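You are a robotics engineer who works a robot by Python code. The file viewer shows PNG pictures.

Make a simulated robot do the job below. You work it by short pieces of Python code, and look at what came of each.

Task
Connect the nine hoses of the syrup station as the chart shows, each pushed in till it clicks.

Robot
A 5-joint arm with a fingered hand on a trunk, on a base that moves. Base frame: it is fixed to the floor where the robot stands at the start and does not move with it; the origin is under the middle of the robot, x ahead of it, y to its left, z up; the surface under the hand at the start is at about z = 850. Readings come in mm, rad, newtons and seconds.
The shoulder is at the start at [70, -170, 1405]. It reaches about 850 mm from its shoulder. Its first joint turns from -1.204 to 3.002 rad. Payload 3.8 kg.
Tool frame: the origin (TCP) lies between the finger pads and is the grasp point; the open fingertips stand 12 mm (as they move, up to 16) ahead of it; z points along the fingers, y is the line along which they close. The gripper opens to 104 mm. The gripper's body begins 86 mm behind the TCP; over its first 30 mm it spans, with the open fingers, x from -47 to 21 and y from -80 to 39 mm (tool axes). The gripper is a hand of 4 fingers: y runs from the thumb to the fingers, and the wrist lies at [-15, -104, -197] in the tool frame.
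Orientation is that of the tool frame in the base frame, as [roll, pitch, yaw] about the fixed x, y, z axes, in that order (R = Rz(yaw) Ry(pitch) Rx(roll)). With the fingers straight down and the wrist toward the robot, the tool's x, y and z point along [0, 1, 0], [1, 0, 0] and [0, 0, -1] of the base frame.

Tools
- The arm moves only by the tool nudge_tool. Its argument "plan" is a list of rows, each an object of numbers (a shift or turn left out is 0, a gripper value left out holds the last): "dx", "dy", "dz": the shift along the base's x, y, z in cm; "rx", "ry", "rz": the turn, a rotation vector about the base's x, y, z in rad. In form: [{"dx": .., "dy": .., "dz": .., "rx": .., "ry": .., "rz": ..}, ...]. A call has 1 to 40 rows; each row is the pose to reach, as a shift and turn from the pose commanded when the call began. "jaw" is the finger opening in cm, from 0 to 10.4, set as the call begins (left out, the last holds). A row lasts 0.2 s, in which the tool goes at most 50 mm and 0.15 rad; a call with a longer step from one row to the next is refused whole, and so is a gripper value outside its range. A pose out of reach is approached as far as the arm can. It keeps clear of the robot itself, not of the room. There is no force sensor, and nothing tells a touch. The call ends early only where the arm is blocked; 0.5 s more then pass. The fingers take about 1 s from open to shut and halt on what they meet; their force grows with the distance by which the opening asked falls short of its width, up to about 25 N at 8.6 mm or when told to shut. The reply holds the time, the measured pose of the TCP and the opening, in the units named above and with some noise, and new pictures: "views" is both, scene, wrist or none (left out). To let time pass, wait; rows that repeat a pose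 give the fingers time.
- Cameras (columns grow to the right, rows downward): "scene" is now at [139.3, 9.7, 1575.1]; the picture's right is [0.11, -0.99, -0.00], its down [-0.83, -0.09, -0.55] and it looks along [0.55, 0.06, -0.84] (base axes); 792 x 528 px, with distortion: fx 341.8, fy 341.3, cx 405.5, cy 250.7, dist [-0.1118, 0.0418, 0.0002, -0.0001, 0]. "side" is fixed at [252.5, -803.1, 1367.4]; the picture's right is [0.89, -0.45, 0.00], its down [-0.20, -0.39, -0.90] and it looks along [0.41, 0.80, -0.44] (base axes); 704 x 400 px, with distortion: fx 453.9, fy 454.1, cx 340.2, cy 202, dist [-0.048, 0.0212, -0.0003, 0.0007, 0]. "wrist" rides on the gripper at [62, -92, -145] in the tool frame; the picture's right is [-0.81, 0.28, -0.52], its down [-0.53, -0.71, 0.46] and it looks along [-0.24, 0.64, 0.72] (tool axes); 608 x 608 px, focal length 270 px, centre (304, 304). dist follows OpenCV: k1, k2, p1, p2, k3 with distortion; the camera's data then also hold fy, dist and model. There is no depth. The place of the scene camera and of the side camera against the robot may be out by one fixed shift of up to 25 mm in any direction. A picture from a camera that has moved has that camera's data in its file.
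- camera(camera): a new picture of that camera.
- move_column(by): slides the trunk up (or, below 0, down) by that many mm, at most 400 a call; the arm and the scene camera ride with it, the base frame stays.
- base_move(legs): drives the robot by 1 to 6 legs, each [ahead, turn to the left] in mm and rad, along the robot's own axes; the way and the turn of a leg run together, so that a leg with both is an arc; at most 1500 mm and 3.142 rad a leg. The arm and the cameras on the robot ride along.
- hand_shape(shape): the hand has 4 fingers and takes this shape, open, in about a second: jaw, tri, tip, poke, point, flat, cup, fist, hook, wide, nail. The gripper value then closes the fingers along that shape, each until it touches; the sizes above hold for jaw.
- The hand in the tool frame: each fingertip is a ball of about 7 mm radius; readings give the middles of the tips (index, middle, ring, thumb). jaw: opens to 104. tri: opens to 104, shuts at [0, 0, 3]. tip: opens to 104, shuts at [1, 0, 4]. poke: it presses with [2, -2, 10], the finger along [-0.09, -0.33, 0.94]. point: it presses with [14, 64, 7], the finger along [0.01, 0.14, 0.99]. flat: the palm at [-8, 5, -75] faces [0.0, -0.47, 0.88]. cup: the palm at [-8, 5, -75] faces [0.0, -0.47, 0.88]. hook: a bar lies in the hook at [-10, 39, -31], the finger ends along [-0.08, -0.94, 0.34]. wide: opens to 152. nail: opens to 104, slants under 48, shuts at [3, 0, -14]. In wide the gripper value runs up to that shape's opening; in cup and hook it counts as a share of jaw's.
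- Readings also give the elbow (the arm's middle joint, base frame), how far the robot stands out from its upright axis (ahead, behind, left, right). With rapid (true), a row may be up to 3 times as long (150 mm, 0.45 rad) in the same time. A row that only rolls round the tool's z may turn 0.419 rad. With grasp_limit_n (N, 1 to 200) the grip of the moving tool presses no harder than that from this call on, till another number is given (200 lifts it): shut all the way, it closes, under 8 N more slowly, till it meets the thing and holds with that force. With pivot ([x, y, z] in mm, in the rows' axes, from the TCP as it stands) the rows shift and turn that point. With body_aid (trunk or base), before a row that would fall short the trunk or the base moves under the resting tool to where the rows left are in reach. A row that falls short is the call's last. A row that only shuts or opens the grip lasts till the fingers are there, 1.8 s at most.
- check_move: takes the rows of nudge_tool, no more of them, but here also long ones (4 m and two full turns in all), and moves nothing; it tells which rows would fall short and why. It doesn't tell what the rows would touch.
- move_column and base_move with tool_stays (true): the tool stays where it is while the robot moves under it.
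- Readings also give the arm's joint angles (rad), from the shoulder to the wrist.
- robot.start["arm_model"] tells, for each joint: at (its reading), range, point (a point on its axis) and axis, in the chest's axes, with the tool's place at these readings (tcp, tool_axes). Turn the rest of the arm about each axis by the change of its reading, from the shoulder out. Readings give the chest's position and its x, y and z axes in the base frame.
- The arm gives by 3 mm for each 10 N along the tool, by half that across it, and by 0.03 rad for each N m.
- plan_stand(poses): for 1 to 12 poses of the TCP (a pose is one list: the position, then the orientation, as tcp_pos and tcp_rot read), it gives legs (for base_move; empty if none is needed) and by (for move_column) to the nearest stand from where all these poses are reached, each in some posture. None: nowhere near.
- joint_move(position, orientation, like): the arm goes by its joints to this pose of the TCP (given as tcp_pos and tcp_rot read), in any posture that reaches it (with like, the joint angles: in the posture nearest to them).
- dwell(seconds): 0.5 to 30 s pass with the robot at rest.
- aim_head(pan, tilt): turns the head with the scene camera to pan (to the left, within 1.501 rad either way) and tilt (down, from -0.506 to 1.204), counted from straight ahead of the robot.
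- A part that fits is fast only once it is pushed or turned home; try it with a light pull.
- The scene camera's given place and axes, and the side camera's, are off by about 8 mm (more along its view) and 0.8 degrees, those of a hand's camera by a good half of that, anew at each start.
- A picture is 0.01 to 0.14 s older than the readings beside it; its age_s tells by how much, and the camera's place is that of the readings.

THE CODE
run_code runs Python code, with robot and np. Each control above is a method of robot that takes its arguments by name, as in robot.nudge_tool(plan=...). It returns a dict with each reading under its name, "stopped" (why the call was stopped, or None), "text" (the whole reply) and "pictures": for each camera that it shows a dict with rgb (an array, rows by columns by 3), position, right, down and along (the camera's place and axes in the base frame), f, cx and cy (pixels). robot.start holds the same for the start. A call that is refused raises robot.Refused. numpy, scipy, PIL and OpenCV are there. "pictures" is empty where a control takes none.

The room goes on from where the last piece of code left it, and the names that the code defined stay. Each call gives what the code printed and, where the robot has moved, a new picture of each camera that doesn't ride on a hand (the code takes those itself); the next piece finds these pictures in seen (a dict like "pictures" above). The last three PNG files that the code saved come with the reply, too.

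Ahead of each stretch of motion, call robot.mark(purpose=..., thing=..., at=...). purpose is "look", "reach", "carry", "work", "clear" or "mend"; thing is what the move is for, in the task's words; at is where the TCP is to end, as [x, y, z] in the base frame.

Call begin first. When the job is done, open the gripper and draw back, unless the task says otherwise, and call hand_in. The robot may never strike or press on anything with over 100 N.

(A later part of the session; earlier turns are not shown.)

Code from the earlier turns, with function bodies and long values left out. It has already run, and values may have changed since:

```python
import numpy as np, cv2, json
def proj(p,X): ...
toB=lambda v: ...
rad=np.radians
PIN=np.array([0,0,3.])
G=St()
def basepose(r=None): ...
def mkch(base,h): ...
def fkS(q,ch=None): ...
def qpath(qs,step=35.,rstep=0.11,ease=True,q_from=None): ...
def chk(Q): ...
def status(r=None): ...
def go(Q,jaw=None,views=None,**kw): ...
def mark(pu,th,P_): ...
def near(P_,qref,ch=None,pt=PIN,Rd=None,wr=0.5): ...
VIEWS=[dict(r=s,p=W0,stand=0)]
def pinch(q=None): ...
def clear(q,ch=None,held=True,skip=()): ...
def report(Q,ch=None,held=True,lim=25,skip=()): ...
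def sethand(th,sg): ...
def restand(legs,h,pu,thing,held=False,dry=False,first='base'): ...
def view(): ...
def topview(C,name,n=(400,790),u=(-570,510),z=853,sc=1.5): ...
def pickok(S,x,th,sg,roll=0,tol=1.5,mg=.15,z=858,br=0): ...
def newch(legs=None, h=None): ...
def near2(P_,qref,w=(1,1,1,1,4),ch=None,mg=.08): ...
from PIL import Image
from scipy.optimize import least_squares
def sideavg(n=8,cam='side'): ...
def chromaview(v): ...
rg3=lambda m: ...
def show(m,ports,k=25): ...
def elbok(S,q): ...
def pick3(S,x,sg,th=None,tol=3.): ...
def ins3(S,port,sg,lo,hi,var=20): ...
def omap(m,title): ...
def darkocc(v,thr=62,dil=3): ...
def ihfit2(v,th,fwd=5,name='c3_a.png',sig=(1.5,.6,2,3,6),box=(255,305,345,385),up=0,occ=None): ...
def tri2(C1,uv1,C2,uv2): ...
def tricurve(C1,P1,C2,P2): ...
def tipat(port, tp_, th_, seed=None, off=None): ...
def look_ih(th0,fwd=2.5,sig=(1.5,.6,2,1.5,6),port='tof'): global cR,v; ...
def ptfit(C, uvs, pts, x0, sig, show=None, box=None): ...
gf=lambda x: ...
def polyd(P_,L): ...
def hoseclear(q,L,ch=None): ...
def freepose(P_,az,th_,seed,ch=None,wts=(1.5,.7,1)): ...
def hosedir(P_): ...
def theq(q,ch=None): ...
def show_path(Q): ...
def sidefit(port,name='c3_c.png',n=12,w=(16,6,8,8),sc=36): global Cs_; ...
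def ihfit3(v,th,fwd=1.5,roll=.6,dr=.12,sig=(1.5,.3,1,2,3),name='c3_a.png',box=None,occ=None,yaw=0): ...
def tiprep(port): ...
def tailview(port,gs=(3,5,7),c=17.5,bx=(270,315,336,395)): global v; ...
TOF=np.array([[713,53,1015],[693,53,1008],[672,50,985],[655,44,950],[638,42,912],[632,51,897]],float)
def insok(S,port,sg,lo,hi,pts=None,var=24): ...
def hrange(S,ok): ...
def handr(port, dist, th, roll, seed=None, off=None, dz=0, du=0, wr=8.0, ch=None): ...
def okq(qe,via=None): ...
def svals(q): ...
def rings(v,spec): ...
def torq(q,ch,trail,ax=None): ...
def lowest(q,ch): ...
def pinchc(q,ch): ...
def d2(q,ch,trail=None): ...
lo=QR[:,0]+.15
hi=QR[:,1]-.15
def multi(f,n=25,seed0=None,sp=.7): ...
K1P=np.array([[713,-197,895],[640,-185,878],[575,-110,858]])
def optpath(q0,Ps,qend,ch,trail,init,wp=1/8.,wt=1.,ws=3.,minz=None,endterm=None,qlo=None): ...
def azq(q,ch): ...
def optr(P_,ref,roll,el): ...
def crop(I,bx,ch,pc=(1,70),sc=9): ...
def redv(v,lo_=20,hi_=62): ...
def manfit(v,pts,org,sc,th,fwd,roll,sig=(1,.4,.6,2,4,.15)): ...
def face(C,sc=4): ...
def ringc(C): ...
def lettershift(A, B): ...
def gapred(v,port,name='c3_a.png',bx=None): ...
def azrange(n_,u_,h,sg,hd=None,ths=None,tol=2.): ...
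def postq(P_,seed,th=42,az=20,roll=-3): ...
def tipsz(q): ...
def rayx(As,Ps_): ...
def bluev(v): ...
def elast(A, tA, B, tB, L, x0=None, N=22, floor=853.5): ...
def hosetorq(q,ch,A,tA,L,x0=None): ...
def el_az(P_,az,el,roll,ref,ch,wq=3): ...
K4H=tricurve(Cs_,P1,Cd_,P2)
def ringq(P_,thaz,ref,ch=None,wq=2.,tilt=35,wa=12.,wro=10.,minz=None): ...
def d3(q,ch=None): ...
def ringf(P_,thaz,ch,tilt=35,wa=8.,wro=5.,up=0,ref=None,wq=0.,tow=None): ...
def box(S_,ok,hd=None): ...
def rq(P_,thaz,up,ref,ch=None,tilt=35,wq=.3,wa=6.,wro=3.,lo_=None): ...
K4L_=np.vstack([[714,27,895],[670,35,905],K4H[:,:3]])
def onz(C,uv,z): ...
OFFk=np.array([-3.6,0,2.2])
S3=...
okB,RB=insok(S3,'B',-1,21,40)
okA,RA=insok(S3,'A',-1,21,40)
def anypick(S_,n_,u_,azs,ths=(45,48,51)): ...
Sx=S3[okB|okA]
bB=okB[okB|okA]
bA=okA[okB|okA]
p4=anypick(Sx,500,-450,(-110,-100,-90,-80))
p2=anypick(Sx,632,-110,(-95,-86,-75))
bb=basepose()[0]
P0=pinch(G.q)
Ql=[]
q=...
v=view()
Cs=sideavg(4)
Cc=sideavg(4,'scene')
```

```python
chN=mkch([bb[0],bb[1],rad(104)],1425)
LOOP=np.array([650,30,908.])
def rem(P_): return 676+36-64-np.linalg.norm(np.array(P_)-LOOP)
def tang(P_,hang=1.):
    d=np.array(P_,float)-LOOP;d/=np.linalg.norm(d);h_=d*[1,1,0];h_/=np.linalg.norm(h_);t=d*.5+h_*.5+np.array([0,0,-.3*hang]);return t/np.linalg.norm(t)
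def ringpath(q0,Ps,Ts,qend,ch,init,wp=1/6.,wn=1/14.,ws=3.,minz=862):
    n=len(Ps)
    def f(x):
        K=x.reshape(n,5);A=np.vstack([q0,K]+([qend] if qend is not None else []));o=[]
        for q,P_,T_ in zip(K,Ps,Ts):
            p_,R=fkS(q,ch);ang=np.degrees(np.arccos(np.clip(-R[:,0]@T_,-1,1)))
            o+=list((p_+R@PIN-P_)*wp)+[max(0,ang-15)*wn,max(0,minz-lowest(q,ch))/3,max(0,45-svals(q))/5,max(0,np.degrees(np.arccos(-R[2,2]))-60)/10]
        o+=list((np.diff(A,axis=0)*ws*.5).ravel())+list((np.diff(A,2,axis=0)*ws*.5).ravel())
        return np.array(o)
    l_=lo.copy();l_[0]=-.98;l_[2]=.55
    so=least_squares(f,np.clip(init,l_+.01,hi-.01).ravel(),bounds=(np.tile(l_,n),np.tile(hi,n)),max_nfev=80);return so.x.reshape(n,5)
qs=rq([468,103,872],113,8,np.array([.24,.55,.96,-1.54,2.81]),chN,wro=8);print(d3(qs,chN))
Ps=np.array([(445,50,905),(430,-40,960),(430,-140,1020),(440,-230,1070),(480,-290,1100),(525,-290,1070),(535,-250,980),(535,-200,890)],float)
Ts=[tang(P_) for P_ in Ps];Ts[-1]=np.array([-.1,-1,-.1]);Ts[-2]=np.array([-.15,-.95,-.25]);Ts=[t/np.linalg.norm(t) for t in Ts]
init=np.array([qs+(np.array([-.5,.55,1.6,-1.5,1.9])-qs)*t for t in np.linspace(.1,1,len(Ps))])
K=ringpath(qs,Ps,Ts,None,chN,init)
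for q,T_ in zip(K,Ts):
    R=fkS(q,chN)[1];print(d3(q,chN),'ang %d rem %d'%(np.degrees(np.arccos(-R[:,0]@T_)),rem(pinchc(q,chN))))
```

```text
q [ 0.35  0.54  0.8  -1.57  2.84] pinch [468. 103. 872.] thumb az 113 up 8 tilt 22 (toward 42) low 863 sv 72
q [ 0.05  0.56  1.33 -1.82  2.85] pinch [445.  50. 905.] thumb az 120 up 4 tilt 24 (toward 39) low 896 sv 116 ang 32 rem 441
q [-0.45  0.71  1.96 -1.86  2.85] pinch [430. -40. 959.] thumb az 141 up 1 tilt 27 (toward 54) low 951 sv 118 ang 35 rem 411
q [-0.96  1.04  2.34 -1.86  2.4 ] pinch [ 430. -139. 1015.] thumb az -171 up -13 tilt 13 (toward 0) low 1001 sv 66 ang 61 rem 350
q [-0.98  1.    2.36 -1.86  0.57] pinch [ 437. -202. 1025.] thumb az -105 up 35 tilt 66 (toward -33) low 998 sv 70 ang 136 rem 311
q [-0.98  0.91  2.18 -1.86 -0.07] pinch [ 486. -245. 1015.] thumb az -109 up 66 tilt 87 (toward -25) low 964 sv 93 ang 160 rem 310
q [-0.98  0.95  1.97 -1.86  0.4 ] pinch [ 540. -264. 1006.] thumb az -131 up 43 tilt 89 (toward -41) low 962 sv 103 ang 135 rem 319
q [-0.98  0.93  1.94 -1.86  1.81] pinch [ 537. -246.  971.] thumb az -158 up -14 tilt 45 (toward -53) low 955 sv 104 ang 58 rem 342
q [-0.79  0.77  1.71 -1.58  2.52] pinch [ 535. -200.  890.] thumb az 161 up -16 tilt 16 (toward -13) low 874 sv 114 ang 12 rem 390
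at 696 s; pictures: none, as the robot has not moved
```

```python
def chback(L,hd=104,h=1425): return mkch([bb[0]-L*np.cos(rad(hd)),bb[1]-L*np.sin(rad(hd)),rad(hd)],h)
def ringcost(q,ch,P_,T_,wp=1/6.,wn=1/14.,minz=862):
    p_,R=fkS(q,ch);ang=np.degrees(np.arccos(np.clip(-R[:,0]@T_,-1,1)))
    return list((p_+R@PIN-P_)*wp)+[max(0,ang-15)*wn,max(0,minz-lowest(q,ch))/3,max(0,45-svals(q))/5,max(0,np.degrees(np.arccos(-R[2,2]))-60)/10]
def angr(q,ch,T_): return np.degrees(np.arccos(-fkS(q,ch)[1][:,0]@T_))
for L in (300,380):
    chE=chback(L);sh=chN[0]-chE[0]
    for Pe in [(450,-320,1070),(450,-290,1090),(470,-350,1030)]:
        Pe=np.array(Pe,float);Pa=Pe+sh
        f=lambda q:np.array(ringcost(q,chE,Pe,tang(Pe))+[max(0,angr(q,chN,tang(Pa))-25)/14])
        for c,q in multi(f,n=8,seed0=np.array([-.3,.6,1.8,-1.8,2.2]),sp=.5)[:1]:
            print(L,Pe,round(c,2),d3(q,chE),'ang start %d end %d rem %d'%(angr(q,chN,tang(Pa)),angr(q,chE,tang(Pe)),rem(Pe)))
    S1=np.array([[chE[0][0],chE[0][1],rad(104),1425]])
    for x in [(500,-450),(520,-420),(480,-480)]:
        print('  pick',x,[(az,round(float(pickok(S1,np.array([*x,az]),48,-1,roll=-3,tol=3)[2][0]),1)) for az in (-120,-110,-100,-90,-80)],pickok(S1,np.array([*x,-100]),48,-1,roll=-3,tol=3)[1][0].round(2))
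```

```text
300 [ 450. -320. 1070.] 6.36 q [-0.59  0.87  2.36 -1.86 -2.85] pinch [ 456. -313. 1059.] thumb az 140 up 24 tilt 52 (toward 71) low 1028 sv 77 ang start 40 end 46 rem 213
300 [ 450. -290. 1090.] 6.42 q [-0.52  0.9   2.36 -1.86 -2.85] pinch [ 455. -283. 1081.] thumb az 142 up 27 tilt 56 (toward 72) low 1047 sv 75 ang start 45 end 49 rem 229
300 [ 470. -350. 1030.] 2.16 q [-0.7   0.91  2.33 -1.86  2.85] pinch [ 469. -350. 1028.] thumb az 160 up 0 tilt 28 (toward 72) low 1020 sv 77 ang start 53 end 19 rem 210
  pick (500, -450) [(-120, -16.9), (-110, -9.3), (-100, -1.5), (-90, 6.3), (-80, 14.2)] [-0.19  0.53  1.28 -2.03  1.52]
  pick (520, -420) [(-120, -13.1), (-110, -6.8), (-100, -0.1), (-90, 6.6), (-80, 13.5)] [-0.09  0.55  1.14 -1.98  1.47]
  pick (480, -480) [(-120, -19.4), (-110, -10.8), (-100, -1.9), (-90, 6.9), (-80, 15.7)] [-0.28  0.5   1.4  -2.07  1.57]
380 [ 450. -320. 1070.] 3.51 q [-0.67  1.07  2.31 -1.38 -2.66] pinch [ 449. -320. 1069.] thumb az 160 up 40 tilt 65 (toward 93) low 1028 sv 44 ang start 44 end 45 rem 213
380 [ 450. -290. 1090.] 4.65 q [-0.59  1.08  2.29 -1.35 -2.63] pinch [ 449. -290. 1089.] thumb az 163 up 42 tilt 70 (toward 92) low 1045 sv 44 ang start 46 end 48 rem 229
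380 [ 470. -350. 1030.] 2.81 q [-0.4   0.76  2.19 -1.86  2.85] pinch [ 470. -349. 1029.] thumb az 152 up 11 tilt 36 (toward 77) low 1013 sv 98 ang start 55 end 27 rem 210
  pick (500, -450) [(-120, -6.3), (-110, 0.0), (-100, 6.7), (-90, 13.4), (-80, 20.1)] [ 0.08  0.46  1.03 -2.02  1.49]
  pick (520, -420) [(-120, 3.0), (-110, 4.3), (-100, 9.3), (-90, 14.8), (-80, 20.4)] [ 0.22  0.47  0.82 -1.92  1.45]
  pick (480, -480) [(-120, -10.1), (-110, -2.5), (-100, 5.2), (-90, 13.0), (-80, 20.6)] [-0.03  0.43  1.19 -2.09  1.54]
at 696 s; pictures: none, as the robot has not moved
```

```python
def ringpath2(q0,Ps,Ts,ch,init,ws=3.,**kw):
    n=len(Ps)
    def f(x):
        K=x.reshape(n,5);A=np.vstack([q0,K]);o=[]
        for q,P_,T_ in zip(K,Ps,Ts): o+=ringcost(q,ch,P_,T_,**kw)
        o+=list((np.diff(A,axis=0)*ws*.5).ravel())+list((np.diff(A,2,axis=0)*ws*.5).ravel())
        return np.array(o)
    l_=lo.copy();l_[0]=-.98;l_[2]=.55
    so=least_squares(f,np.clip(init,l_+.01,hi-.01).ravel(),bounds=(np.tile(l_,n),np.tile(hi,n)),max_nfev=80);return so.x.reshape(n,5),so.cost
for hd,h0_,h1_ in [(72,1335,1485),(80,1335,1485),(88,1360,1485)]:
    c0=mkch([bb[0],bb[1],rad(hd)],h0_);c1=mkch([bb[0],bb[1],rad(hd)],h1_)
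    qs=multi(ringf(np.array((468,103,872.)),105,c0,up=8,wro=12,wa=12),n=8,seed0=np.array([.7,.3,.8,-1.7,2.6]),sp=.4)[0][1];print('---',hd,d3(qs,c0))
    Ps=np.array([(440,30,1020),(435,-70,1025),(440,-170,1030),(460,-270,1035),(495,-340,1030),(525,-330,980),(530,-280,920),(530,-250,880)],float)
    Ts=[tang(P_) for P_ in Ps];Ts[-1]=np.array([-.15,-1,-.1]);Ts[-2]=np.array([-.2,-.95,-.25]);Ts=[t/np.linalg.norm(t) for t in Ts]
    init=np.array([qs+(np.array([-.7,.6,1.9,-1.4,2.])-qs)*t for t in np.linspace(.15,1,len(Ps))])
    K,c=ringpath2(qs,Ps,Ts,c1,init);print(c)
    for q,T_ in zip(K,Ts): print(d3(q,c1),'ang %d rem %d'%(angr(q,c1,T_),rem(pinchc(q,c1))))
```

```text
--- 72 q [ 0.85  0.15  0.64 -1.7   2.43] pinch [468. 103. 872.] thumb az 103 up 24 tilt 24 (toward 113) low 858 sv 44
2.774521904539594
q [ 0.38  0.16  1.44 -1.86  2.47] pinch [ 440.   31. 1019.] thumb az 110 up 29 tilt 30 (toward 97) low 1002 sv 125 ang 17 rem 410
q [ 0.03  0.26  1.89 -1.86  2.41] pinch [ 435.  -70. 1025.] thumb az 122 up 28 tilt 32 (toward 91) low 1008 sv 142 ang 8 rem 383
q [-0.26  0.42  2.14 -1.85  2.33] pinch [ 440. -170. 1030.] thumb az 133 up 18 tilt 25 (toward 90) low 1018 sv 121 ang 11 rem 333
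q [-0.52  0.63  2.24 -1.86  2.23] pinch [ 460. -270. 1035.] thumb az 143 up 4 tilt 10 (toward 81) low 1026 sv 102 ang 4 rem 270
q [-0.66  0.78  2.18 -1.85  2.14] pinch [ 495. -340. 1030.] thumb az 151 up -5 tilt 6 (toward -46) low 1020 sv 98 ang 12 rem 228
q [-0.59  0.74  1.96 -1.63  2.05] pinch [ 525. -330.  980.] thumb az 153 up -3 tilt 3 (toward -55) low 972 sv 106 ang 15 rem 260
q [-0.45  0.61  1.73 -1.35  1.96] pinch [ 530. -280.  920.] thumb az 155 up 4 tilt 6 (toward 113) low 911 sv 120 ang 16 rem 315
q [-0.35  0.53  1.54 -1.17  1.9 ] pinch [ 530. -250.  880.] thumb az 157 up 9 tilt 11 (toward 117) low 870 sv 130 ang 15 rem 342
--- 80 q [ 0.84  0.27  0.6  -1.78  2.45] pinch [468. 103. 872.] thumb az 104 up 16 tilt 16 (toward 118) low 861 sv 44
3.4149863706151464
q [ 0.26  0.29  1.56 -1.86  2.61] pinch [ 440.   31. 1019.] thumb az 113 up 26 tilt 30 (toward 83) low 1003 sv 134 ang 18 rem 410
q [-0.1   0.4   1.96 -1.84  2.61] pinch [ 435.  -70. 1025.] thumb az 124 up 24 tilt 31 (toward 79) low 1010 sv 133 ang 14 rem 383
q [-0.41  0.55  2.17 -1.84  2.55] pinch [ 440. -170. 1030.] thumb az 134 up 13 tilt 24 (toward 77) low 1019 sv 111 ang 13 rem 333
q [-0.68  0.73  2.26 -1.86  2.47] pinch [ 460. -270. 1035.] thumb az 144 up 0 tilt 10 (toward 51) low 1027 sv 95 ang 4 rem 270
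q [-0.83  0.84  2.18 -1.86  2.38] pinch [ 495. -340. 1030.] thumb az 151 up -11 tilt 11 (toward -33) low 1017 sv 94 ang 11 rem 228
q [-0.75  0.8   1.96 -1.64  2.28] pinch [ 525. -330.  980.] thumb az 153 up -8 tilt 8 (toward -35) low 969 sv 102 ang 15 rem 260
q [-0.59  0.68  1.74 -1.36  2.19] pinch [ 530. -280.  920.] thumb az 154 up 0 tilt 4 (toward 74) low 912 sv 114 ang 16 rem 315
q [-0.49  0.61  1.56 -1.17  2.12] pinch [ 530. -250.  880.] thumb az 156 up 5 tilt 9 (toward 104) low 871 sv 125 ang 15 rem 342
--- 88 q [ 0.78  0.38  0.54 -1.75  2.52] pinch [468. 103. 872.] thumb az 105 up 10 tilt 10 (toward 105) low 862 sv 44
40.784620993888176
q [ 0.73  0.42  0.55 -1.86  1.58] pinch [455.  50. 993.] thumb az 143 up 14 tilt 32 (toward -150) low 982 sv 48 ang 67 rem 434
q [-0.21  0.55  1.97 -1.86  2.15] pinch [ 436.  -68. 1022.] thumb az 154 up 6 tilt 12 (toward 95) low 1013 sv 126 ang 38 rem 386
q [-0.56  0.69  2.2  -1.83  2.44] pinch [ 440. -170. 1030.] thumb az 151 up 2 tilt 13 (toward 71) low 1022 sv 101 ang 18 rem 333
q [-0.84  0.81  2.25 -1.86  2.51] pinch [ 460. -270. 1035.] thumb az 154 up -7 tilt 8 (toward 9) low 1025 sv 90 ang 7 rem 270
q [-0.98  0.87  2.16 -1.86  2.5 ] pinch [ 495. -340. 1030.] thumb az 156 up -16 tilt 16 (toward -37) low 1014 sv 93 ang 13 rem 228
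q [-0.89  0.82  1.94 -1.64  2.45] pinch [ 525. -330.  980.] thumb az 155 up -13 tilt 13 (toward -34) low 966 sv 102 ang 15 rem 260
q [-0.73  0.72  1.73 -1.37  2.38] pinch [ 530. -280.  920.] thumb az 155 up -3 tilt 5 (toward 21) low 912 sv 112 ang 16 rem 315
q [-0.61  0.65  1.56 -1.18  2.31] pinch [ 530. -250.  880.] thumb az 156 up 2 tilt 7 (toward 83) low 872 sv 122 ang 15 rem 342
at 696 s; pictures: none, as the robot has not moved
```

```python
c0=mkch([bb[0],bb[1],rad(78)],1335)
for az,P_ in [(108,(468,103,872)),(115,(468,103,872))]:
    qs=multi(ringf(np.array(P_,float)-OFFk,az,c0,up=10,wro=10,wa=12),n=8,seed0=np.array([.7,.3,.8,-1.7,2.6]),sp=.4)[0][1];print(d3(qs,c0))
qhov=rq(np.array([462,100,945.])-OFFk,115,20,qs,c0,wq=1.5,wro=12,wa=12);print(d3(qhov,c0));print(d3(qhov))
qv=near2(np.array([615,-90,965.]),(G.q+qhov)/2,w=(1,1,1,1,2));print(d3(qv))
Qa=qpath([qv,qhov],step=38,rstep=.13);report(Qa,held=False);print(chk(Qa),len(Qa))
print([hoseclear(q,TOF)[0] for q in Qa])
restand([(0,rad(30))],None,'reach','x',dry=qhov)
print([min(hoseclear(qhov,L_,mkch([bb[0],bb[1],rad(a_)],1335))[0] for L_ in (TOF,K4L_,K1P)) for a_ in range(48,79,5)])
```

```text
q [ 0.84  0.24  0.61 -1.75  2.39] pinch [472. 103. 870.] thumb az 107 up 18 tilt 19 (toward 120) low 858 sv 44
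q [ 0.84  0.25  0.61 -1.74  2.26] pinch [472. 103. 870.] thumb az 113 up 19 tilt 20 (toward 132) low 858 sv 44
q [ 1.    0.3   0.5  -1.86  1.33] pinch [468. 103. 940.] thumb az 152 up 30 tilt 37 (toward -165) low 922 sv 37
q [ 1.    0.3   0.5  -1.86  1.33] pinch [ 655. -184.  940.] thumb az 122 up 30 tilt 37 (toward 164) low 922 sv 37
q [ 0.83  0.16  1.   -1.85  1.09] pinch [616. -90. 964.] thumb az 156 up 32 tilt 32 (toward 164) low 946 sv 77
clear  | margin 0.15
every row is in reach 13
[33, 39, 51, 66, 82, 100, 118, 130, 126, 122, 126, 135, 141]
restand clear {'block': (36, 'imcp'), 'C': (33, 'imid'), 'D': (38, 'ipip'), 'rack': (33, 'cam')} end [  24.6 -389.3] 78.0
[35, 48, 58, 66, 47, 35, 23]
at 696 s; pictures: scene, side
```

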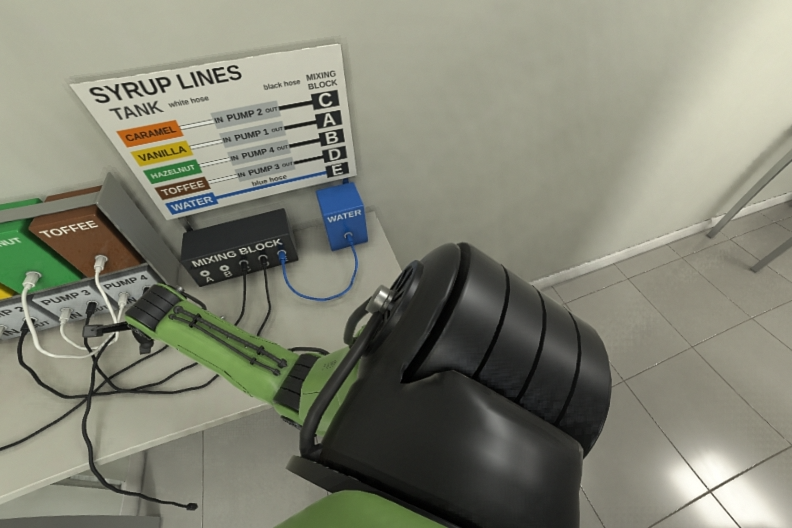

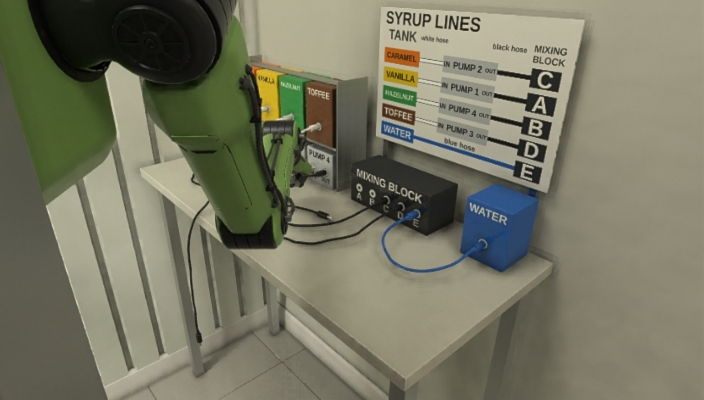

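```python
for hd in (78,82,86):
  for h in (1350,1380,1410):
    c0=mkch([bb[0],bb[1],rad(hd)],h)
    f0=ringf(np.array((470,103,874.))-OFFk,108,c0,up=15,wro=10,wa=10)
    f=lambda q:np.r_[f0(q),max(0,70-svals(q))/10]
    c,qs=multi(f,n=5,seed0=np.array([.5,.3,.9,-1.6,2.7]),sp=.3)[0]
    p_,R=fkS(qs,c0);qh=near(p_+R@PIN-R[:,2]*55,qs,c0,wr=1)
    print(hd,h,round(c,2),d3(qs,c0),'| hover',qh.round(2),d3(qh,c0)[50:])
```

```text
78 1350 0.37 q [ 0.68  0.24  0.85 -1.71  2.47] pinch [474. 103. 872.] thumb az 108 up 23 tilt 23 (toward 100) low 858 sv 68 | hover [ 0.64  0.28  1.1  -1.95  2.45]  922.] thumb az 108 up 20 tilt 20 (toward 99) low 910 sv 90
78 1380 0.68 q [ 0.64  0.23  0.83 -1.57  2.5 ] pinch [474. 103. 872.] thumb az 109 up 26 tilt 27 (toward 95) low 856 sv 67 | hover [ 0.56  0.27  1.12 -1.83  2.5 ]  921.] thumb az 108 up 23 tilt 23 (toward 92) low 907 sv 94
78 1410 1.2 q [ 0.59  0.23  0.8  -1.42  2.54] pinch [474. 103. 872.] thumb az 110 up 29 tilt 31 (toward 91) low 855 sv 66 | hover [ 0.48  0.26  1.14 -1.69  2.55]  919.] thumb az 110 up 26 tilt 28 (toward 88) low 903 sv 98
82 1350 0.1 q [ 0.67  0.3   0.85 -1.75  2.5 ] pinch [474. 103. 872.] thumb az 108 up 19 tilt 19 (toward 96) low 860 sv 69 | hover [ 0.57  0.34  1.19 -1.97  2.49]  924.] thumb az 110 up 18 tilt 20 (toward 88) low 912 sv 100
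82 1380 0.29 q [ 0.62  0.29  0.84 -1.62  2.54] pinch [474. 103. 872.] thumb az 108 up 22 tilt 23 (toward 90) low 858 sv 68 | hover [ 0.55  0.32  1.12 -1.88  2.54]  922.] thumb az 108 up 19 tilt 20 (toward 87) low 910 sv 93
82 1410 0.67 q [ 0.57  0.28  0.81 -1.47  2.59] pinch [474. 103. 872.] thumb az 110 up 26 tilt 27 (toward 87) low 857 sv 67 | hover [ 0.47  0.31  1.14 -1.74  2.59]  921.] thumb az 109 up 22 tilt 25 (toward 82) low 907 sv 97
86 1350 0.0 q [ 0.65  0.36  0.85 -1.79  2.54] pinch [474. 103. 872.] thumb az 108 up 15 tilt 16 (toward 88) low 861 sv 69 | hover [ 0.48  0.4   1.29 -1.97  2.55]  925.] thumb az 112 up 17 tilt 21 (toward 77) low 913 sv 109
86 1380 0.07 q [ 0.6   0.35  0.84 -1.66  2.59] pinch [474. 103. 872.] thumb az 108 up 18 tilt 20 (toward 83) low 860 sv 69 | hover [ 0.53  0.38  1.11 -1.92  2.58]  923.] thumb az 108 up 15 tilt 17 (toward 77) low 912 sv 93
86 1410 0.3 q [ 0.55  0.33  0.81 -1.51  2.64] pinch [474. 103. 872.] thumb az 109 up 22 tilt 25 (toward 81) low 858 sv 68 | hover [ 0.45  0.36  1.13 -1.79  2.64]  922.] thumb az 109 up 18 tilt 22 (toward 75) low 910 sv 97
at 696 s; pictures: none, as the robot has not moved
```

```python
c0=mkch([bb[0],bb[1],rad(82)],1400)
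f0=ringf(np.array((470,103,874.))-OFFk,108,c0,up=15,wro=10,wa=10)
qs=multi(lambda q:np.r_[f0(q),max(0,70-svals(q))/10],n=3,seed0=np.array([.6,.3,.83,-1.55,2.57]),sp=.1)[0][1]
p_,R=fkS(qs,c0);qhov=near(p_+R@PIN-R[:,2]*68,qs,c0,wr=1);print(d3(qs,c0));print(d3(qhov,c0))
cM=mkch(bb,1400);print(d3(qhov,cM))
Qa=qpath([qhov],step=38,rstep=.135);report(Qa,cM,held=False);print([hoseclear(q,TOF,cM)[0] for q in Qa],[int(lowest(q,cM)) for q in Qa])
print([[hoseclear(qhov,L_,mkch([bb[0],bb[1],rad(a_)],1400))[0] for L_ in (TOF,K4L_,K1P)] for a_ in range(48,83,4)])
print([ {k:int(d.min()) for k,d in clear(qhov,mkch([bb[0],bb[1],rad(a_)],1400),False).items() if d.min()<45} for a_ in range(48,83,4)])
```

```text
q [ 0.59  0.28  0.82 -1.52  2.57] pinch [474. 103. 872.] thumb az 109 up 24 tilt 26 (toward 88) low 857 sv 67
q [ 0.48  0.32  1.19 -1.85  2.57] pinch [473.  73. 933.] thumb az 109 up 20 tilt 22 (toward 82) low 920 sv 102
q [ 0.48  0.32  1.19 -1.85  2.57] pinch [ 654. -257.  933.] thumb az 75 up 20 tilt 22 (toward 48) low 920 sv 102
clear  | margin 0.16
[51, 56, 68, 81, 95, 108, 117, 127, 138, 151, 166, 182, 200, 218, 237, 244, 245] [971, 963, 954, 945, 938, 932, 928, 923, 919, 916, 914, 913, 913, 915, 917, 919, 920]
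[[245, 251, 60], [214, 210, 48], [171, 171, 41], [133, 138, 46], [103, 108, 55], [88, 87, 66], [95, 69, 88], [110, 49, 116], [130, 44, 150]]
[{}, {}, {}, {}, {}, {}, {}, {}, {}]
at 696 s; pictures: none, as the robot has not moved
```

```python
robot.mark(purpose='mend',thing='PUMP 4 OUT hose',at=[float(x) for x in toB(np.array([470,103,874.]))])
G.r=robot.move_column(by=65.);G.ch=mkch(bb,1400);status()
qv=near2((pinch(G.q)+pinch(qhov))/2+[10,0,8],(G.q+qhov)/2,w=(1,1,1,1,2))
Qa=qpath([qv,qhov],step=38,rstep=.135);print([int(lowest(q,G.ch)) for q in Qa],chk(Qa))
r=go(Qa,jaw=3.0,grasp_limit_n=200)
G.r=robot.base_move(legs=[[0.,float(rad(34))]]);G.stand+=1;print(G.r['stopped'])
newch(legs=True);G.ch=mkch([24.6,-389.3,basepose()[0][2]],1400);status()
v=view();Image.fromarray(v['C']['rgb']).resize((1216,1216),Image.BICUBIC).save('c3_w.png')
```

```text
t 697.3 stop None pinch [589.5   2.7 984.3] err [-4.2 -0.2  2. ] [ 0.34  0.46 -0.24] gap 3.6 dq [-0.013 -0.002  0.008  0.003  0.007] base [  24.6 -389.3] 48.02 1400.0
[973, 970, 965, 961, 958, 955, 952, 950, 948, 946, 942, 938, 933, 929, 925, 922, 920] every row is in reach
t 701.2 stop None pinch [ 650.2 -255.6  935.3] err [-4.   1.   2.5] [ 0.12 -0.27 -0.32] gap 30.1 dq [-0.015 -0.004  0.018 -0.001  0.013] base [  24.6 -389.3] 48.02 1400.0
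None
stand [  26.3 -388.5] 81.6 1400.0 raw [  26.3 -388.5 1404.3]
t 703.3 stop None pinch [474.1  67.1 936.6] err [-1.7 -2.3  3.8] [ 0.33 -0.25 -0.37] gap 30.1 dq [-0.017 -0.002  0.02  -0.001  0.013] base [  24.6 -389.3] 81.6 1400.0
at 703 s; pictures: scene, side, c3_w.png
```

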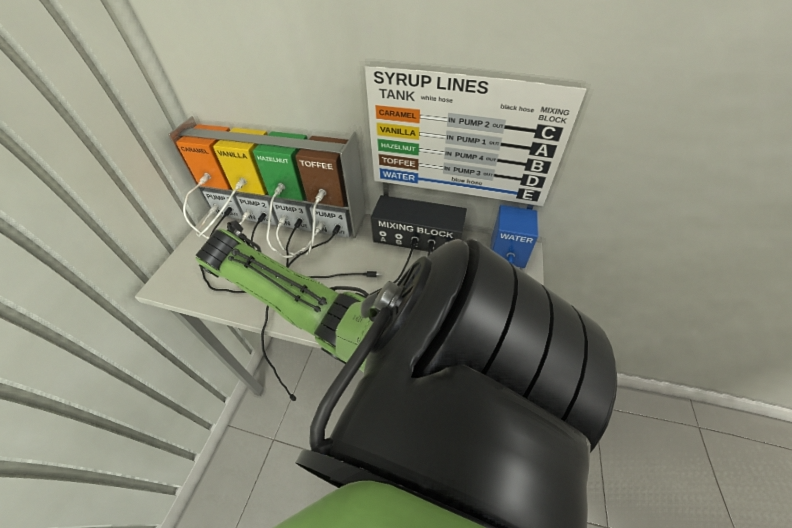

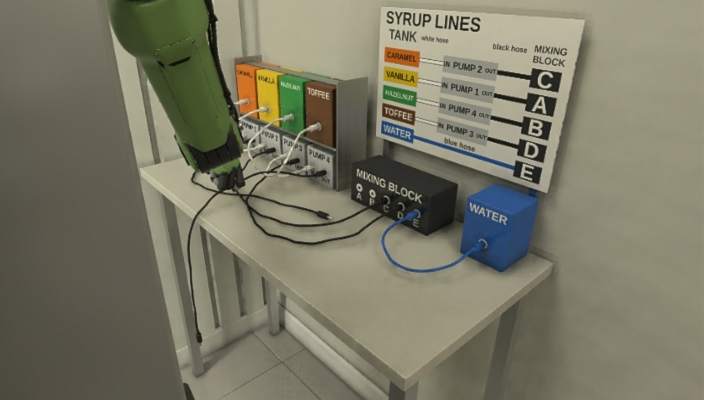

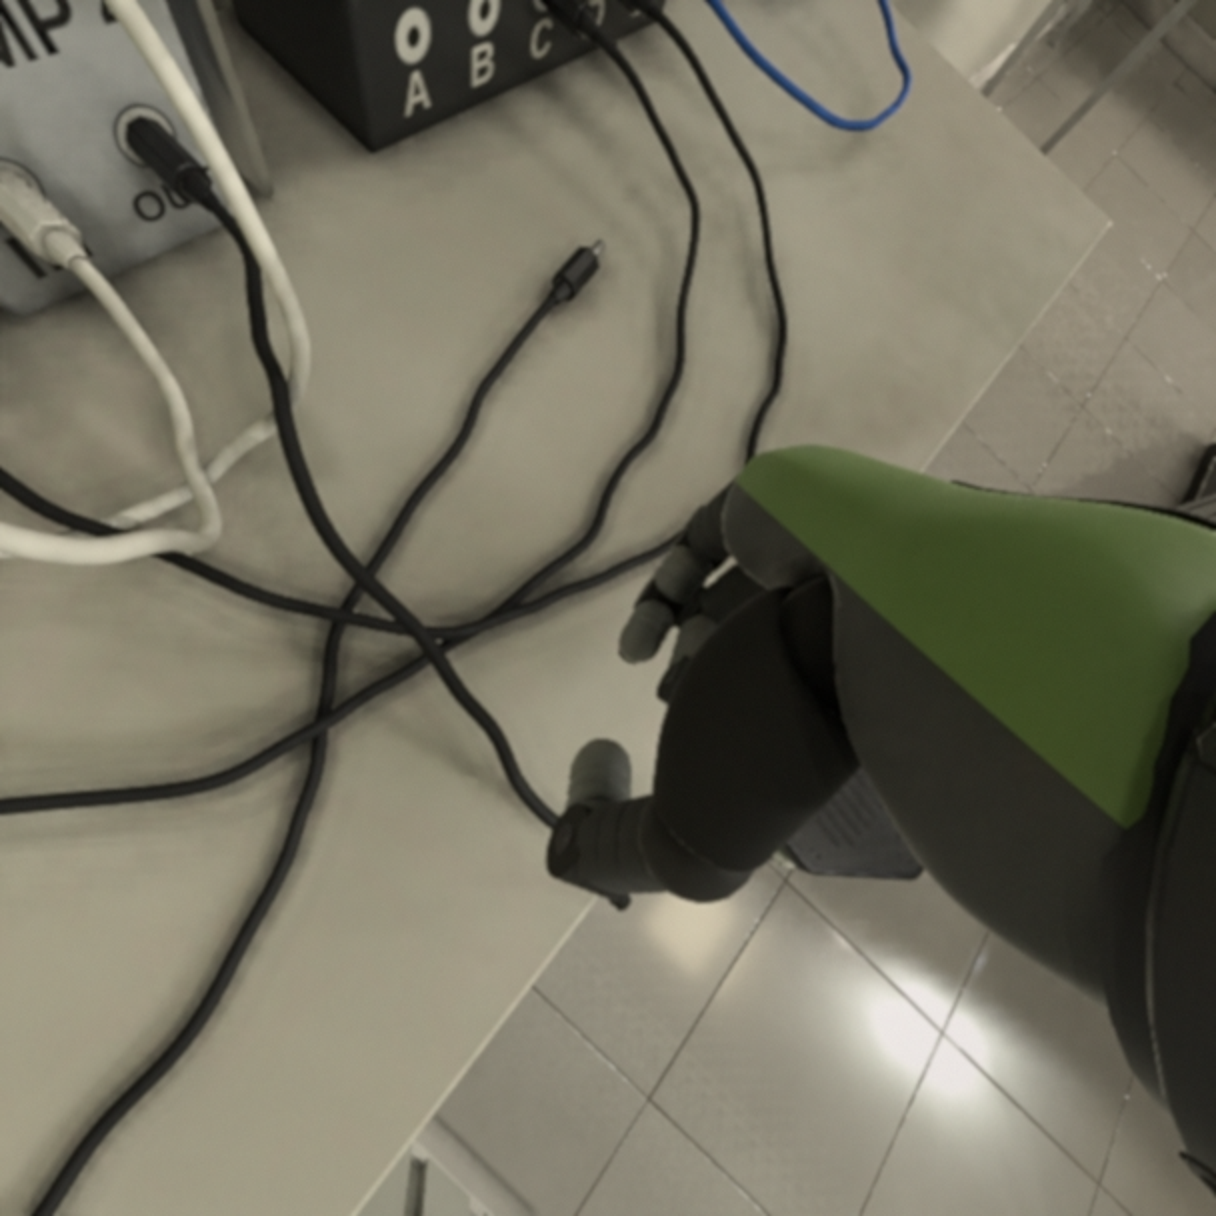

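```python
Cs=sideavg(4)
im=np.array(Image.fromarray(Cs['rgb']).crop((170,150,290,250)).resize((1200,1000),Image.BICUBIC))
for P_ in K4H[:10,:3]: cv2.drawMarker(im,tuple(((proj(Cs,P_)[0]+.5-[170,150])*10).astype(int).tolist()),(255,0,0),0,9,1)
Image.fromarray(im).save('c3_side.png')
print((proj(v['C'],K4H[:,:3])*2+1).round())
Wp=np.array([(330,540),(370,585),(410,625),(445,668),(480,715),(500,745),(515,775),(535,802),(552,820)])/2-.5
vp=VIEWS[-2]
Pp=np.array([(450,575),(400,600),(350,640),(300,695),(260,755),(200,825),(165,875),(135,915),(85,965),(50,1015),(20,1080),(2,1160)])/2-.5
print(tricurve(v['C'],Wp,vp['C'],Pp).round(1))
```

```text
[[296. 355.]
 [289. 440.]
 [311. 523.]
 [388. 604.]
 [456. 704.]
 [499. 772.]
 [539. 819.]
 [597. 852.]
 [607. 888.]
 [609. 907.]
 [603. 898.]
 [605. 865.]
 [563. 836.]]
[[571.6  88.9 915.9   0.2]
 [553.1  90.1 914.5   0.1]
 [536.6  90.  910.3   0.3]
 [519.3  91.7 906.9   0.2]
 [500.5  94.2 900.5   0.1]
 [488.6  96.4 895.8   0.1]
 [477.7  99.9 892.5   0.1]
 [465.6 101.5 888.3   0.2]
 [456.  101.7 883.2   0.1]]
at 703 s; pictures: c3_side.png
```

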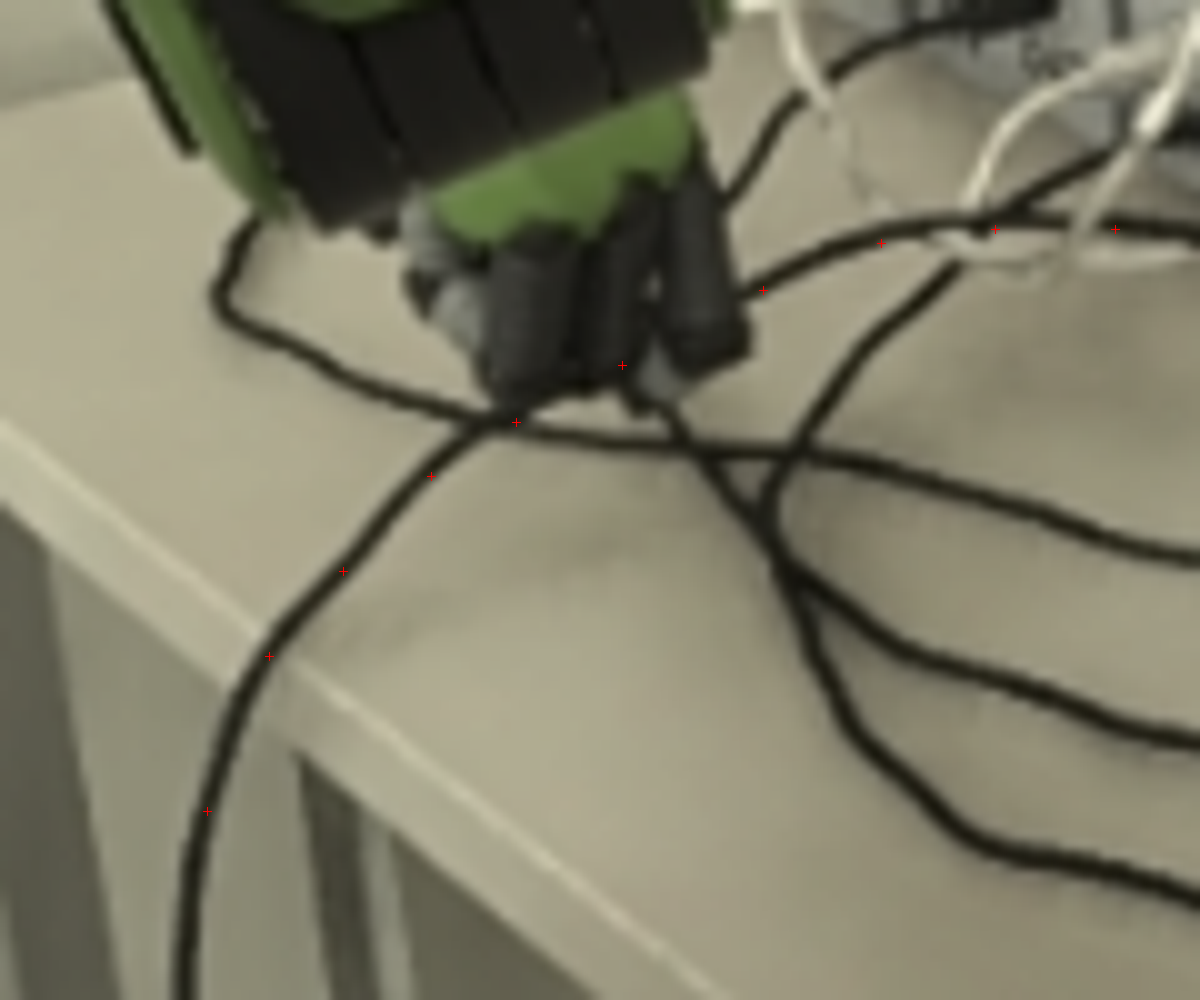

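```python
OFFk=np.array([-2.5,-1.2,3.])
Hc=np.array([470,101.5,888.]);R=fkS(qs)[1]
Pt=Hc-R@np.array([0,-2,-12.]);print(Pt)
qs2=near(Pt-OFFk,qs,wr=1);qm=near(Pt-OFFk-R[:,2]*28,(qs2+G.q)/2,wr=1)
Qa=qpath([qm,qs2],step=16,rstep=.08)
K4W=np.array([[553.1,90.1,913],[519.3,91.7,905],[500.5,94.2,899],[477.7,99.9,891],[465.6,101.5,886.5],[456,102,881.5],[431,99,866],[412,105,850]])
for q in Qa: print(d3(q))
report(Qa,held=False);print(chk(Qa))
p_,R=fkS(qs2);print(((K4W-p_-OFFk)@R).round())
robot.mark(purpose='mend',thing='PUMP 4 OUT hose',at=[float(x) for x in toB(Pt)])
r=go(Qa,views='wrist')
v2=view();Image.fromarray(v2['C']['rgb']).resize((1216,1216),Image.BICUBIC).save('c3_w.png')
```

```text
[470.8  105.11 876.41]
q [ 0.49  0.32  1.17 -1.83  2.57] pinch [475.  72. 929.] thumb az 108 up 21 tilt 23 (toward 83) low 916 sv 100
q [ 0.5   0.31  1.13 -1.79  2.58] pinch [474.  78. 921.] thumb az 108 up 21 tilt 23 (toward 84) low 908 sv 96
q [ 0.52  0.3   1.06 -1.73  2.58] pinch [473.  86. 910.] thumb az 108 up 22 tilt 24 (toward 85) low 897 sv 89
q [ 0.55  0.29  0.98 -1.66  2.58] pinch [473.  94. 899.] thumb az 108 up 23 tilt 25 (toward 86) low 884 sv 82
q [ 0.57  0.28  0.9  -1.59  2.58] pinch [473. 101. 886.] thumb az 109 up 24 tilt 26 (toward 87) low 872 sv 74
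q [ 0.59  0.28  0.83 -1.54  2.57] pinch [473. 105. 878.] thumb az 109 up 25 tilt 26 (toward 88) low 863 sv 68
q [ 0.6   0.28  0.8  -1.51  2.57] pinch [473. 106. 873.] thumb az 109 up 25 tilt 26 (toward 88) low 858 sv 65
clear table/idip:9@6 table/itip:11@6 table/imid:15@6 table/mpip:15@6 table/rpip:17@6 table/ttip:22@6 table/ipip:24@6 table/mdip:24@6 | margin 0.18
every row is in reach
[[ 83.  20. -53.]
 [ 50.  12. -45.]
 [ 32.   7. -39.]
 [ 10.  -1. -30.]
 [ -1.  -4. -25.]
 [-11.  -5. -20.]
 [-38.  -3.  -8.]
 [-57.  -7.   9.]]
t 705.1 stop None pinch [470.2 103.8 877.1] err [-3.  -2.5  3.7] [ 0.24 -0.16 -0.63] gap 30.1 dq [-0.022 -0.003  0.031 -0.009  0.017] base [  24.6 -389.3] 81.6 1400.0
at 705 s; pictures: scene, side, c3_w.png
```

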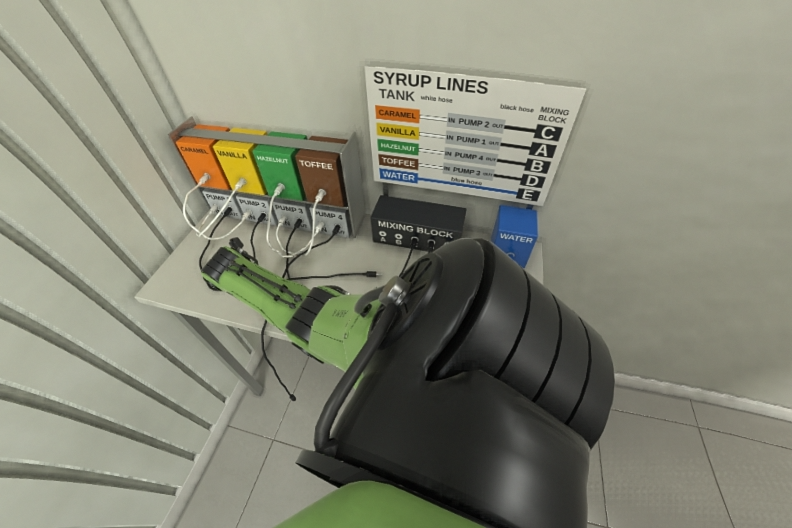

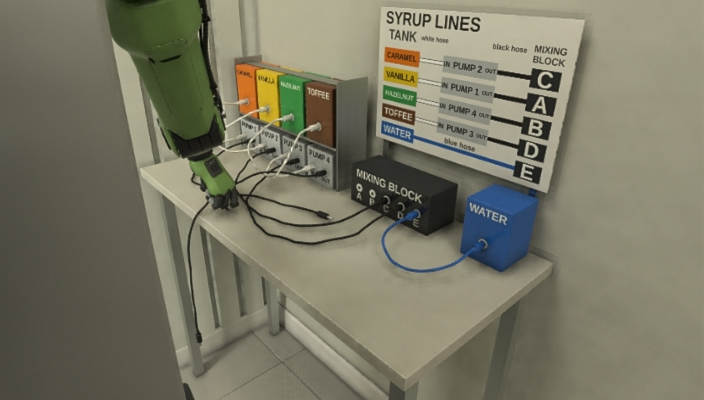

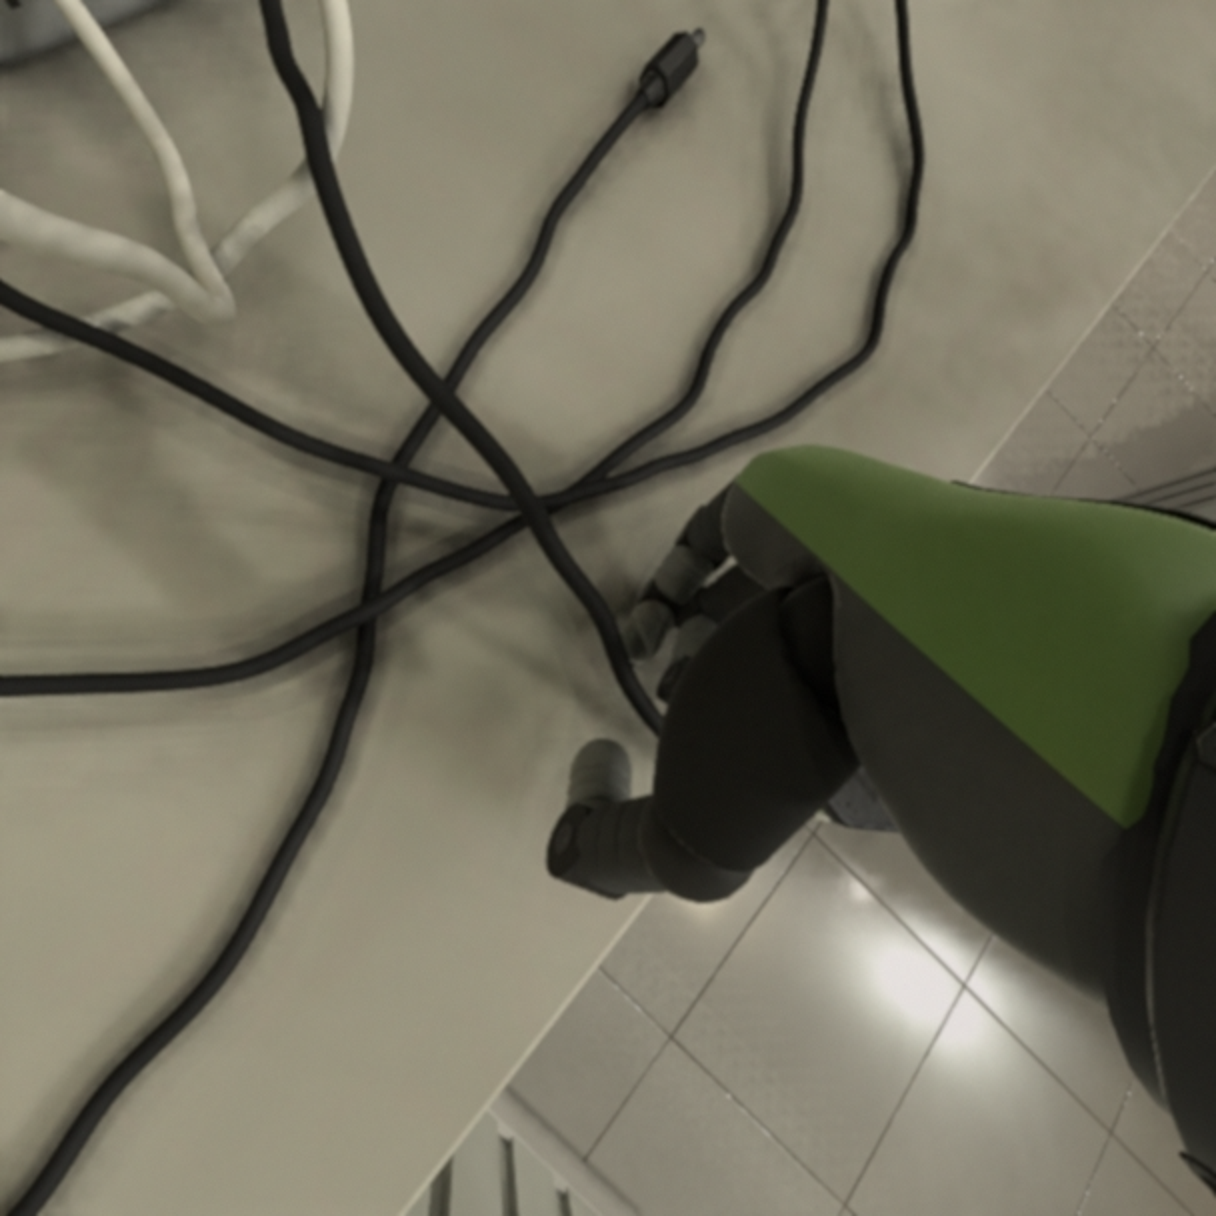

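```python
print((proj(v2['C'],K4W)*2+1).round())
q1=near(pinch(G.q)+fkS(G.q)[1][:,2]*2.5,G.q,wr=1)
r=go([q1,q1,q1],jaw=0.,grasp_limit_n=14,views='wrist');print(r['fingertips'])
v3=view();Image.fromarray(v3['C']['rgb']).crop((200,200,450,450)).resize((1000,1000),Image.BICUBIC).save('c3_w.png')
```

```text
[[444. 401.]
 [540. 523.]
 [582. 589.]
 [622. 671.]
 [645. 707.]
 [662. 732.]
 [708. 778.]
 [717. 825.]]
t 706.8 stop None pinch [471.2 105.4 874.9] err [-2.1 -2.   3.7] [ 0.17 -0.15 -0.3 ] gap 0.2 dq [-0.018 -0.004  0.026 -0.005  0.014] base [  24.6 -389.3] 81.6 1400.0
[[5.3, 5.5, -13.2], [-9.1, -3.6, -47.5], [-25.2, -6.4, -55.5], [2.1, -6.8, -14.0]]
at 707 s; pictures: scene, side, c3_w.png
```

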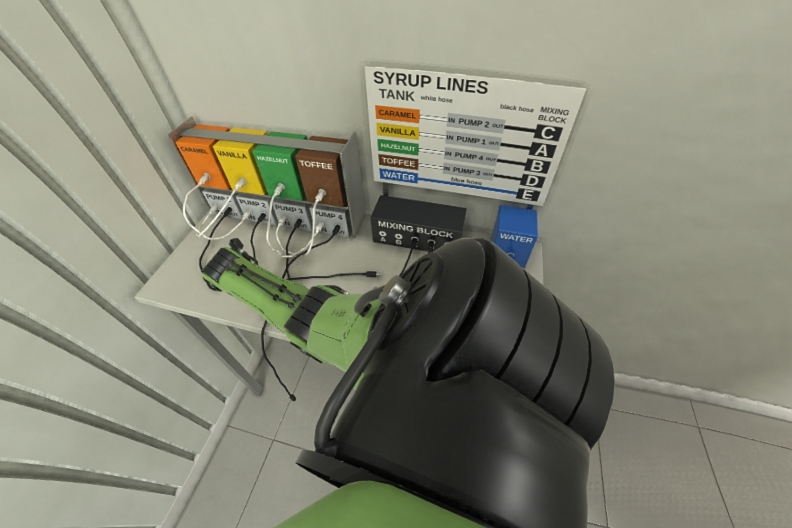

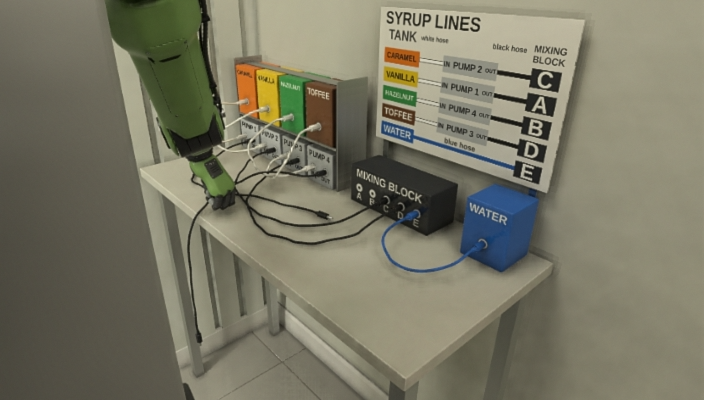

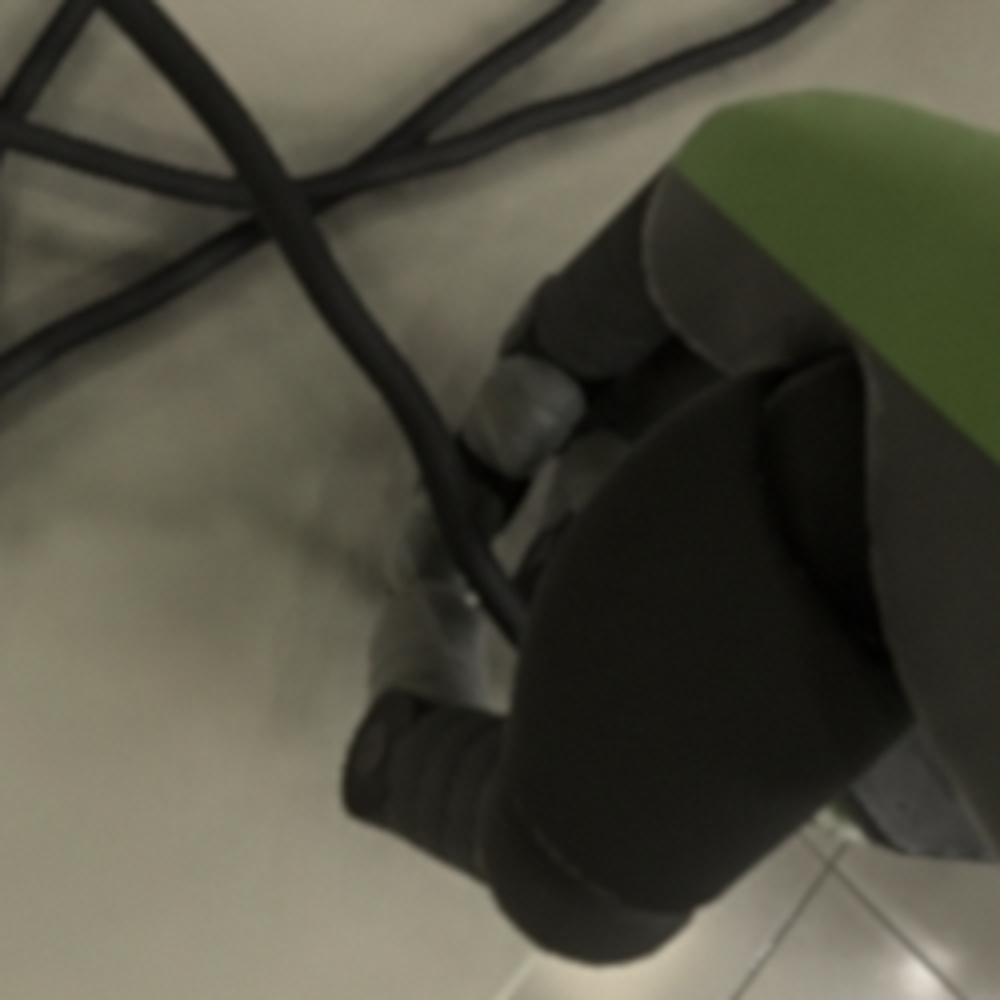

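```python
c1=mkch(basepose()[0],1485)
Ps=np.array([(440,40,985),(425,-60,1010),(430,-160,1025),(450,-240,1035),(490,-300,1035),(525,-300,1000),(535,-250,940),(537,-200,890)],float)
Ts=[tang(P_) for P_ in Ps];Ts[-1]=np.array([-.15,-1,-.1]);Ts[-2]=np.array([-.2,-.95,-.25]);Ts=[t/np.linalg.norm(t) for t in Ts]
init=np.array([[.26,.29,1.4,-1.7,2.61],[-.1,.4,1.9,-1.8,2.61],[-.41,.55,2.15,-1.84,2.55],[-.6,.7,2.25,-1.85,2.5],[-.75,.8,2.18,-1.85,2.4],[-.75,.8,2.,-1.7,2.3],[-.59,.68,1.8,-1.4,2.2],[-.45,.6,1.56,-1.2,2.1]])
K,c=ringpath2(G.q,Ps,Ts,c1,init);print(c)
for q,T_ in zip(K,Ts): print(d3(q,c1),'ang %d rem %d'%(angr(q,c1,T_),rem(pinchc(q,c1))))
robot.mark(purpose='mend',thing='PUMP 4 OUT hose',at=[float(x) for x in toB(Ps[-1])])
G.r=robot.move_column(by=85.);G.ch=c1;status()
Qa=qpath(K[:3],step=24,rstep=.09);print(chk(Qa),len(Qa));report(Qa,held=False)
if 'every' in chk(Qa): r=go(Qa,views='wrist');v=view();Image.fromarray(v['C']['rgb']).resize((1216,1216),Image.BICUBIC).save('c3_w.png')
```

```text
2.3341275199102314
q [ 0.27  0.29  1.42 -1.76  2.67] pinch [440.  40. 985.] thumb az 110 up 26 tilt 29 (toward 81) low 969 sv 125 ang 17 rem 424
q [-0.07  0.37  1.89 -1.86  2.65] pinch [ 425.  -60. 1010.] thumb az 120 up 23 tilt 29 (toward 79) low 996 sv 138 ang 11 rem 385
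q [-0.39  0.52  2.16 -1.86  2.58] pinch [ 430. -160. 1025.] thumb az 132 up 14 tilt 23 (toward 77) low 1014 sv 115 ang 12 rem 334
q [-0.63  0.69  2.26 -1.86  2.49] pinch [ 450. -240. 1035.] thumb az 143 up 2 tilt 13 (toward 63) low 1027 sv 97 ang 5 rem 288
q [-0.78  0.83  2.2  -1.86  2.4 ] pinch [ 490. -300. 1035.] thumb az 152 up -9 tilt 9 (toward -10) low 1023 sv 93 ang 5 rem 260
q [-0.73  0.82  2.01 -1.71  2.3 ] pinch [ 525. -300. 1000.] thumb az 154 up -9 tilt 9 (toward -24) low 988 sv 100 ang 10 rem 283
q [-0.56  0.71  1.77 -1.45  2.2 ] pinch [ 535. -250.  940.] thumb az 155 up -1 tilt 5 (toward 48) low 932 sv 113 ang 15 rem 343
q [-0.39  0.6   1.53 -1.22  2.1 ] pinch [ 537. -200.  890.] thumb az 156 up 5 tilt 10 (toward 97) low 881 sv 126 ang 15 rem 391
t 708.4 stop None pinch [469.9 106.5 955.8] err [-3.4 -0.9 -0.4] [ 0.25 -0.01 -0.34] gap 0.2 dq [-0.016 -0.005  0.019  0.     0.014] base [  24.6 -389.3] 81.6 1485.0
every row is in reach 17
clear  | margin 0.15
t 713.2 stop None pinch [ 428.4 -160.8 1024.5] err [-1.7 -0.7 -0.4] [ 0.51  0.42 -0.13] gap 0.2 dq [-0.012 -0.005  0.003  0.014  0.01 ] base [  24.6 -389.3] 81.6 1485.0
at 714 s; pictures: scene, side, c3_w.png
```

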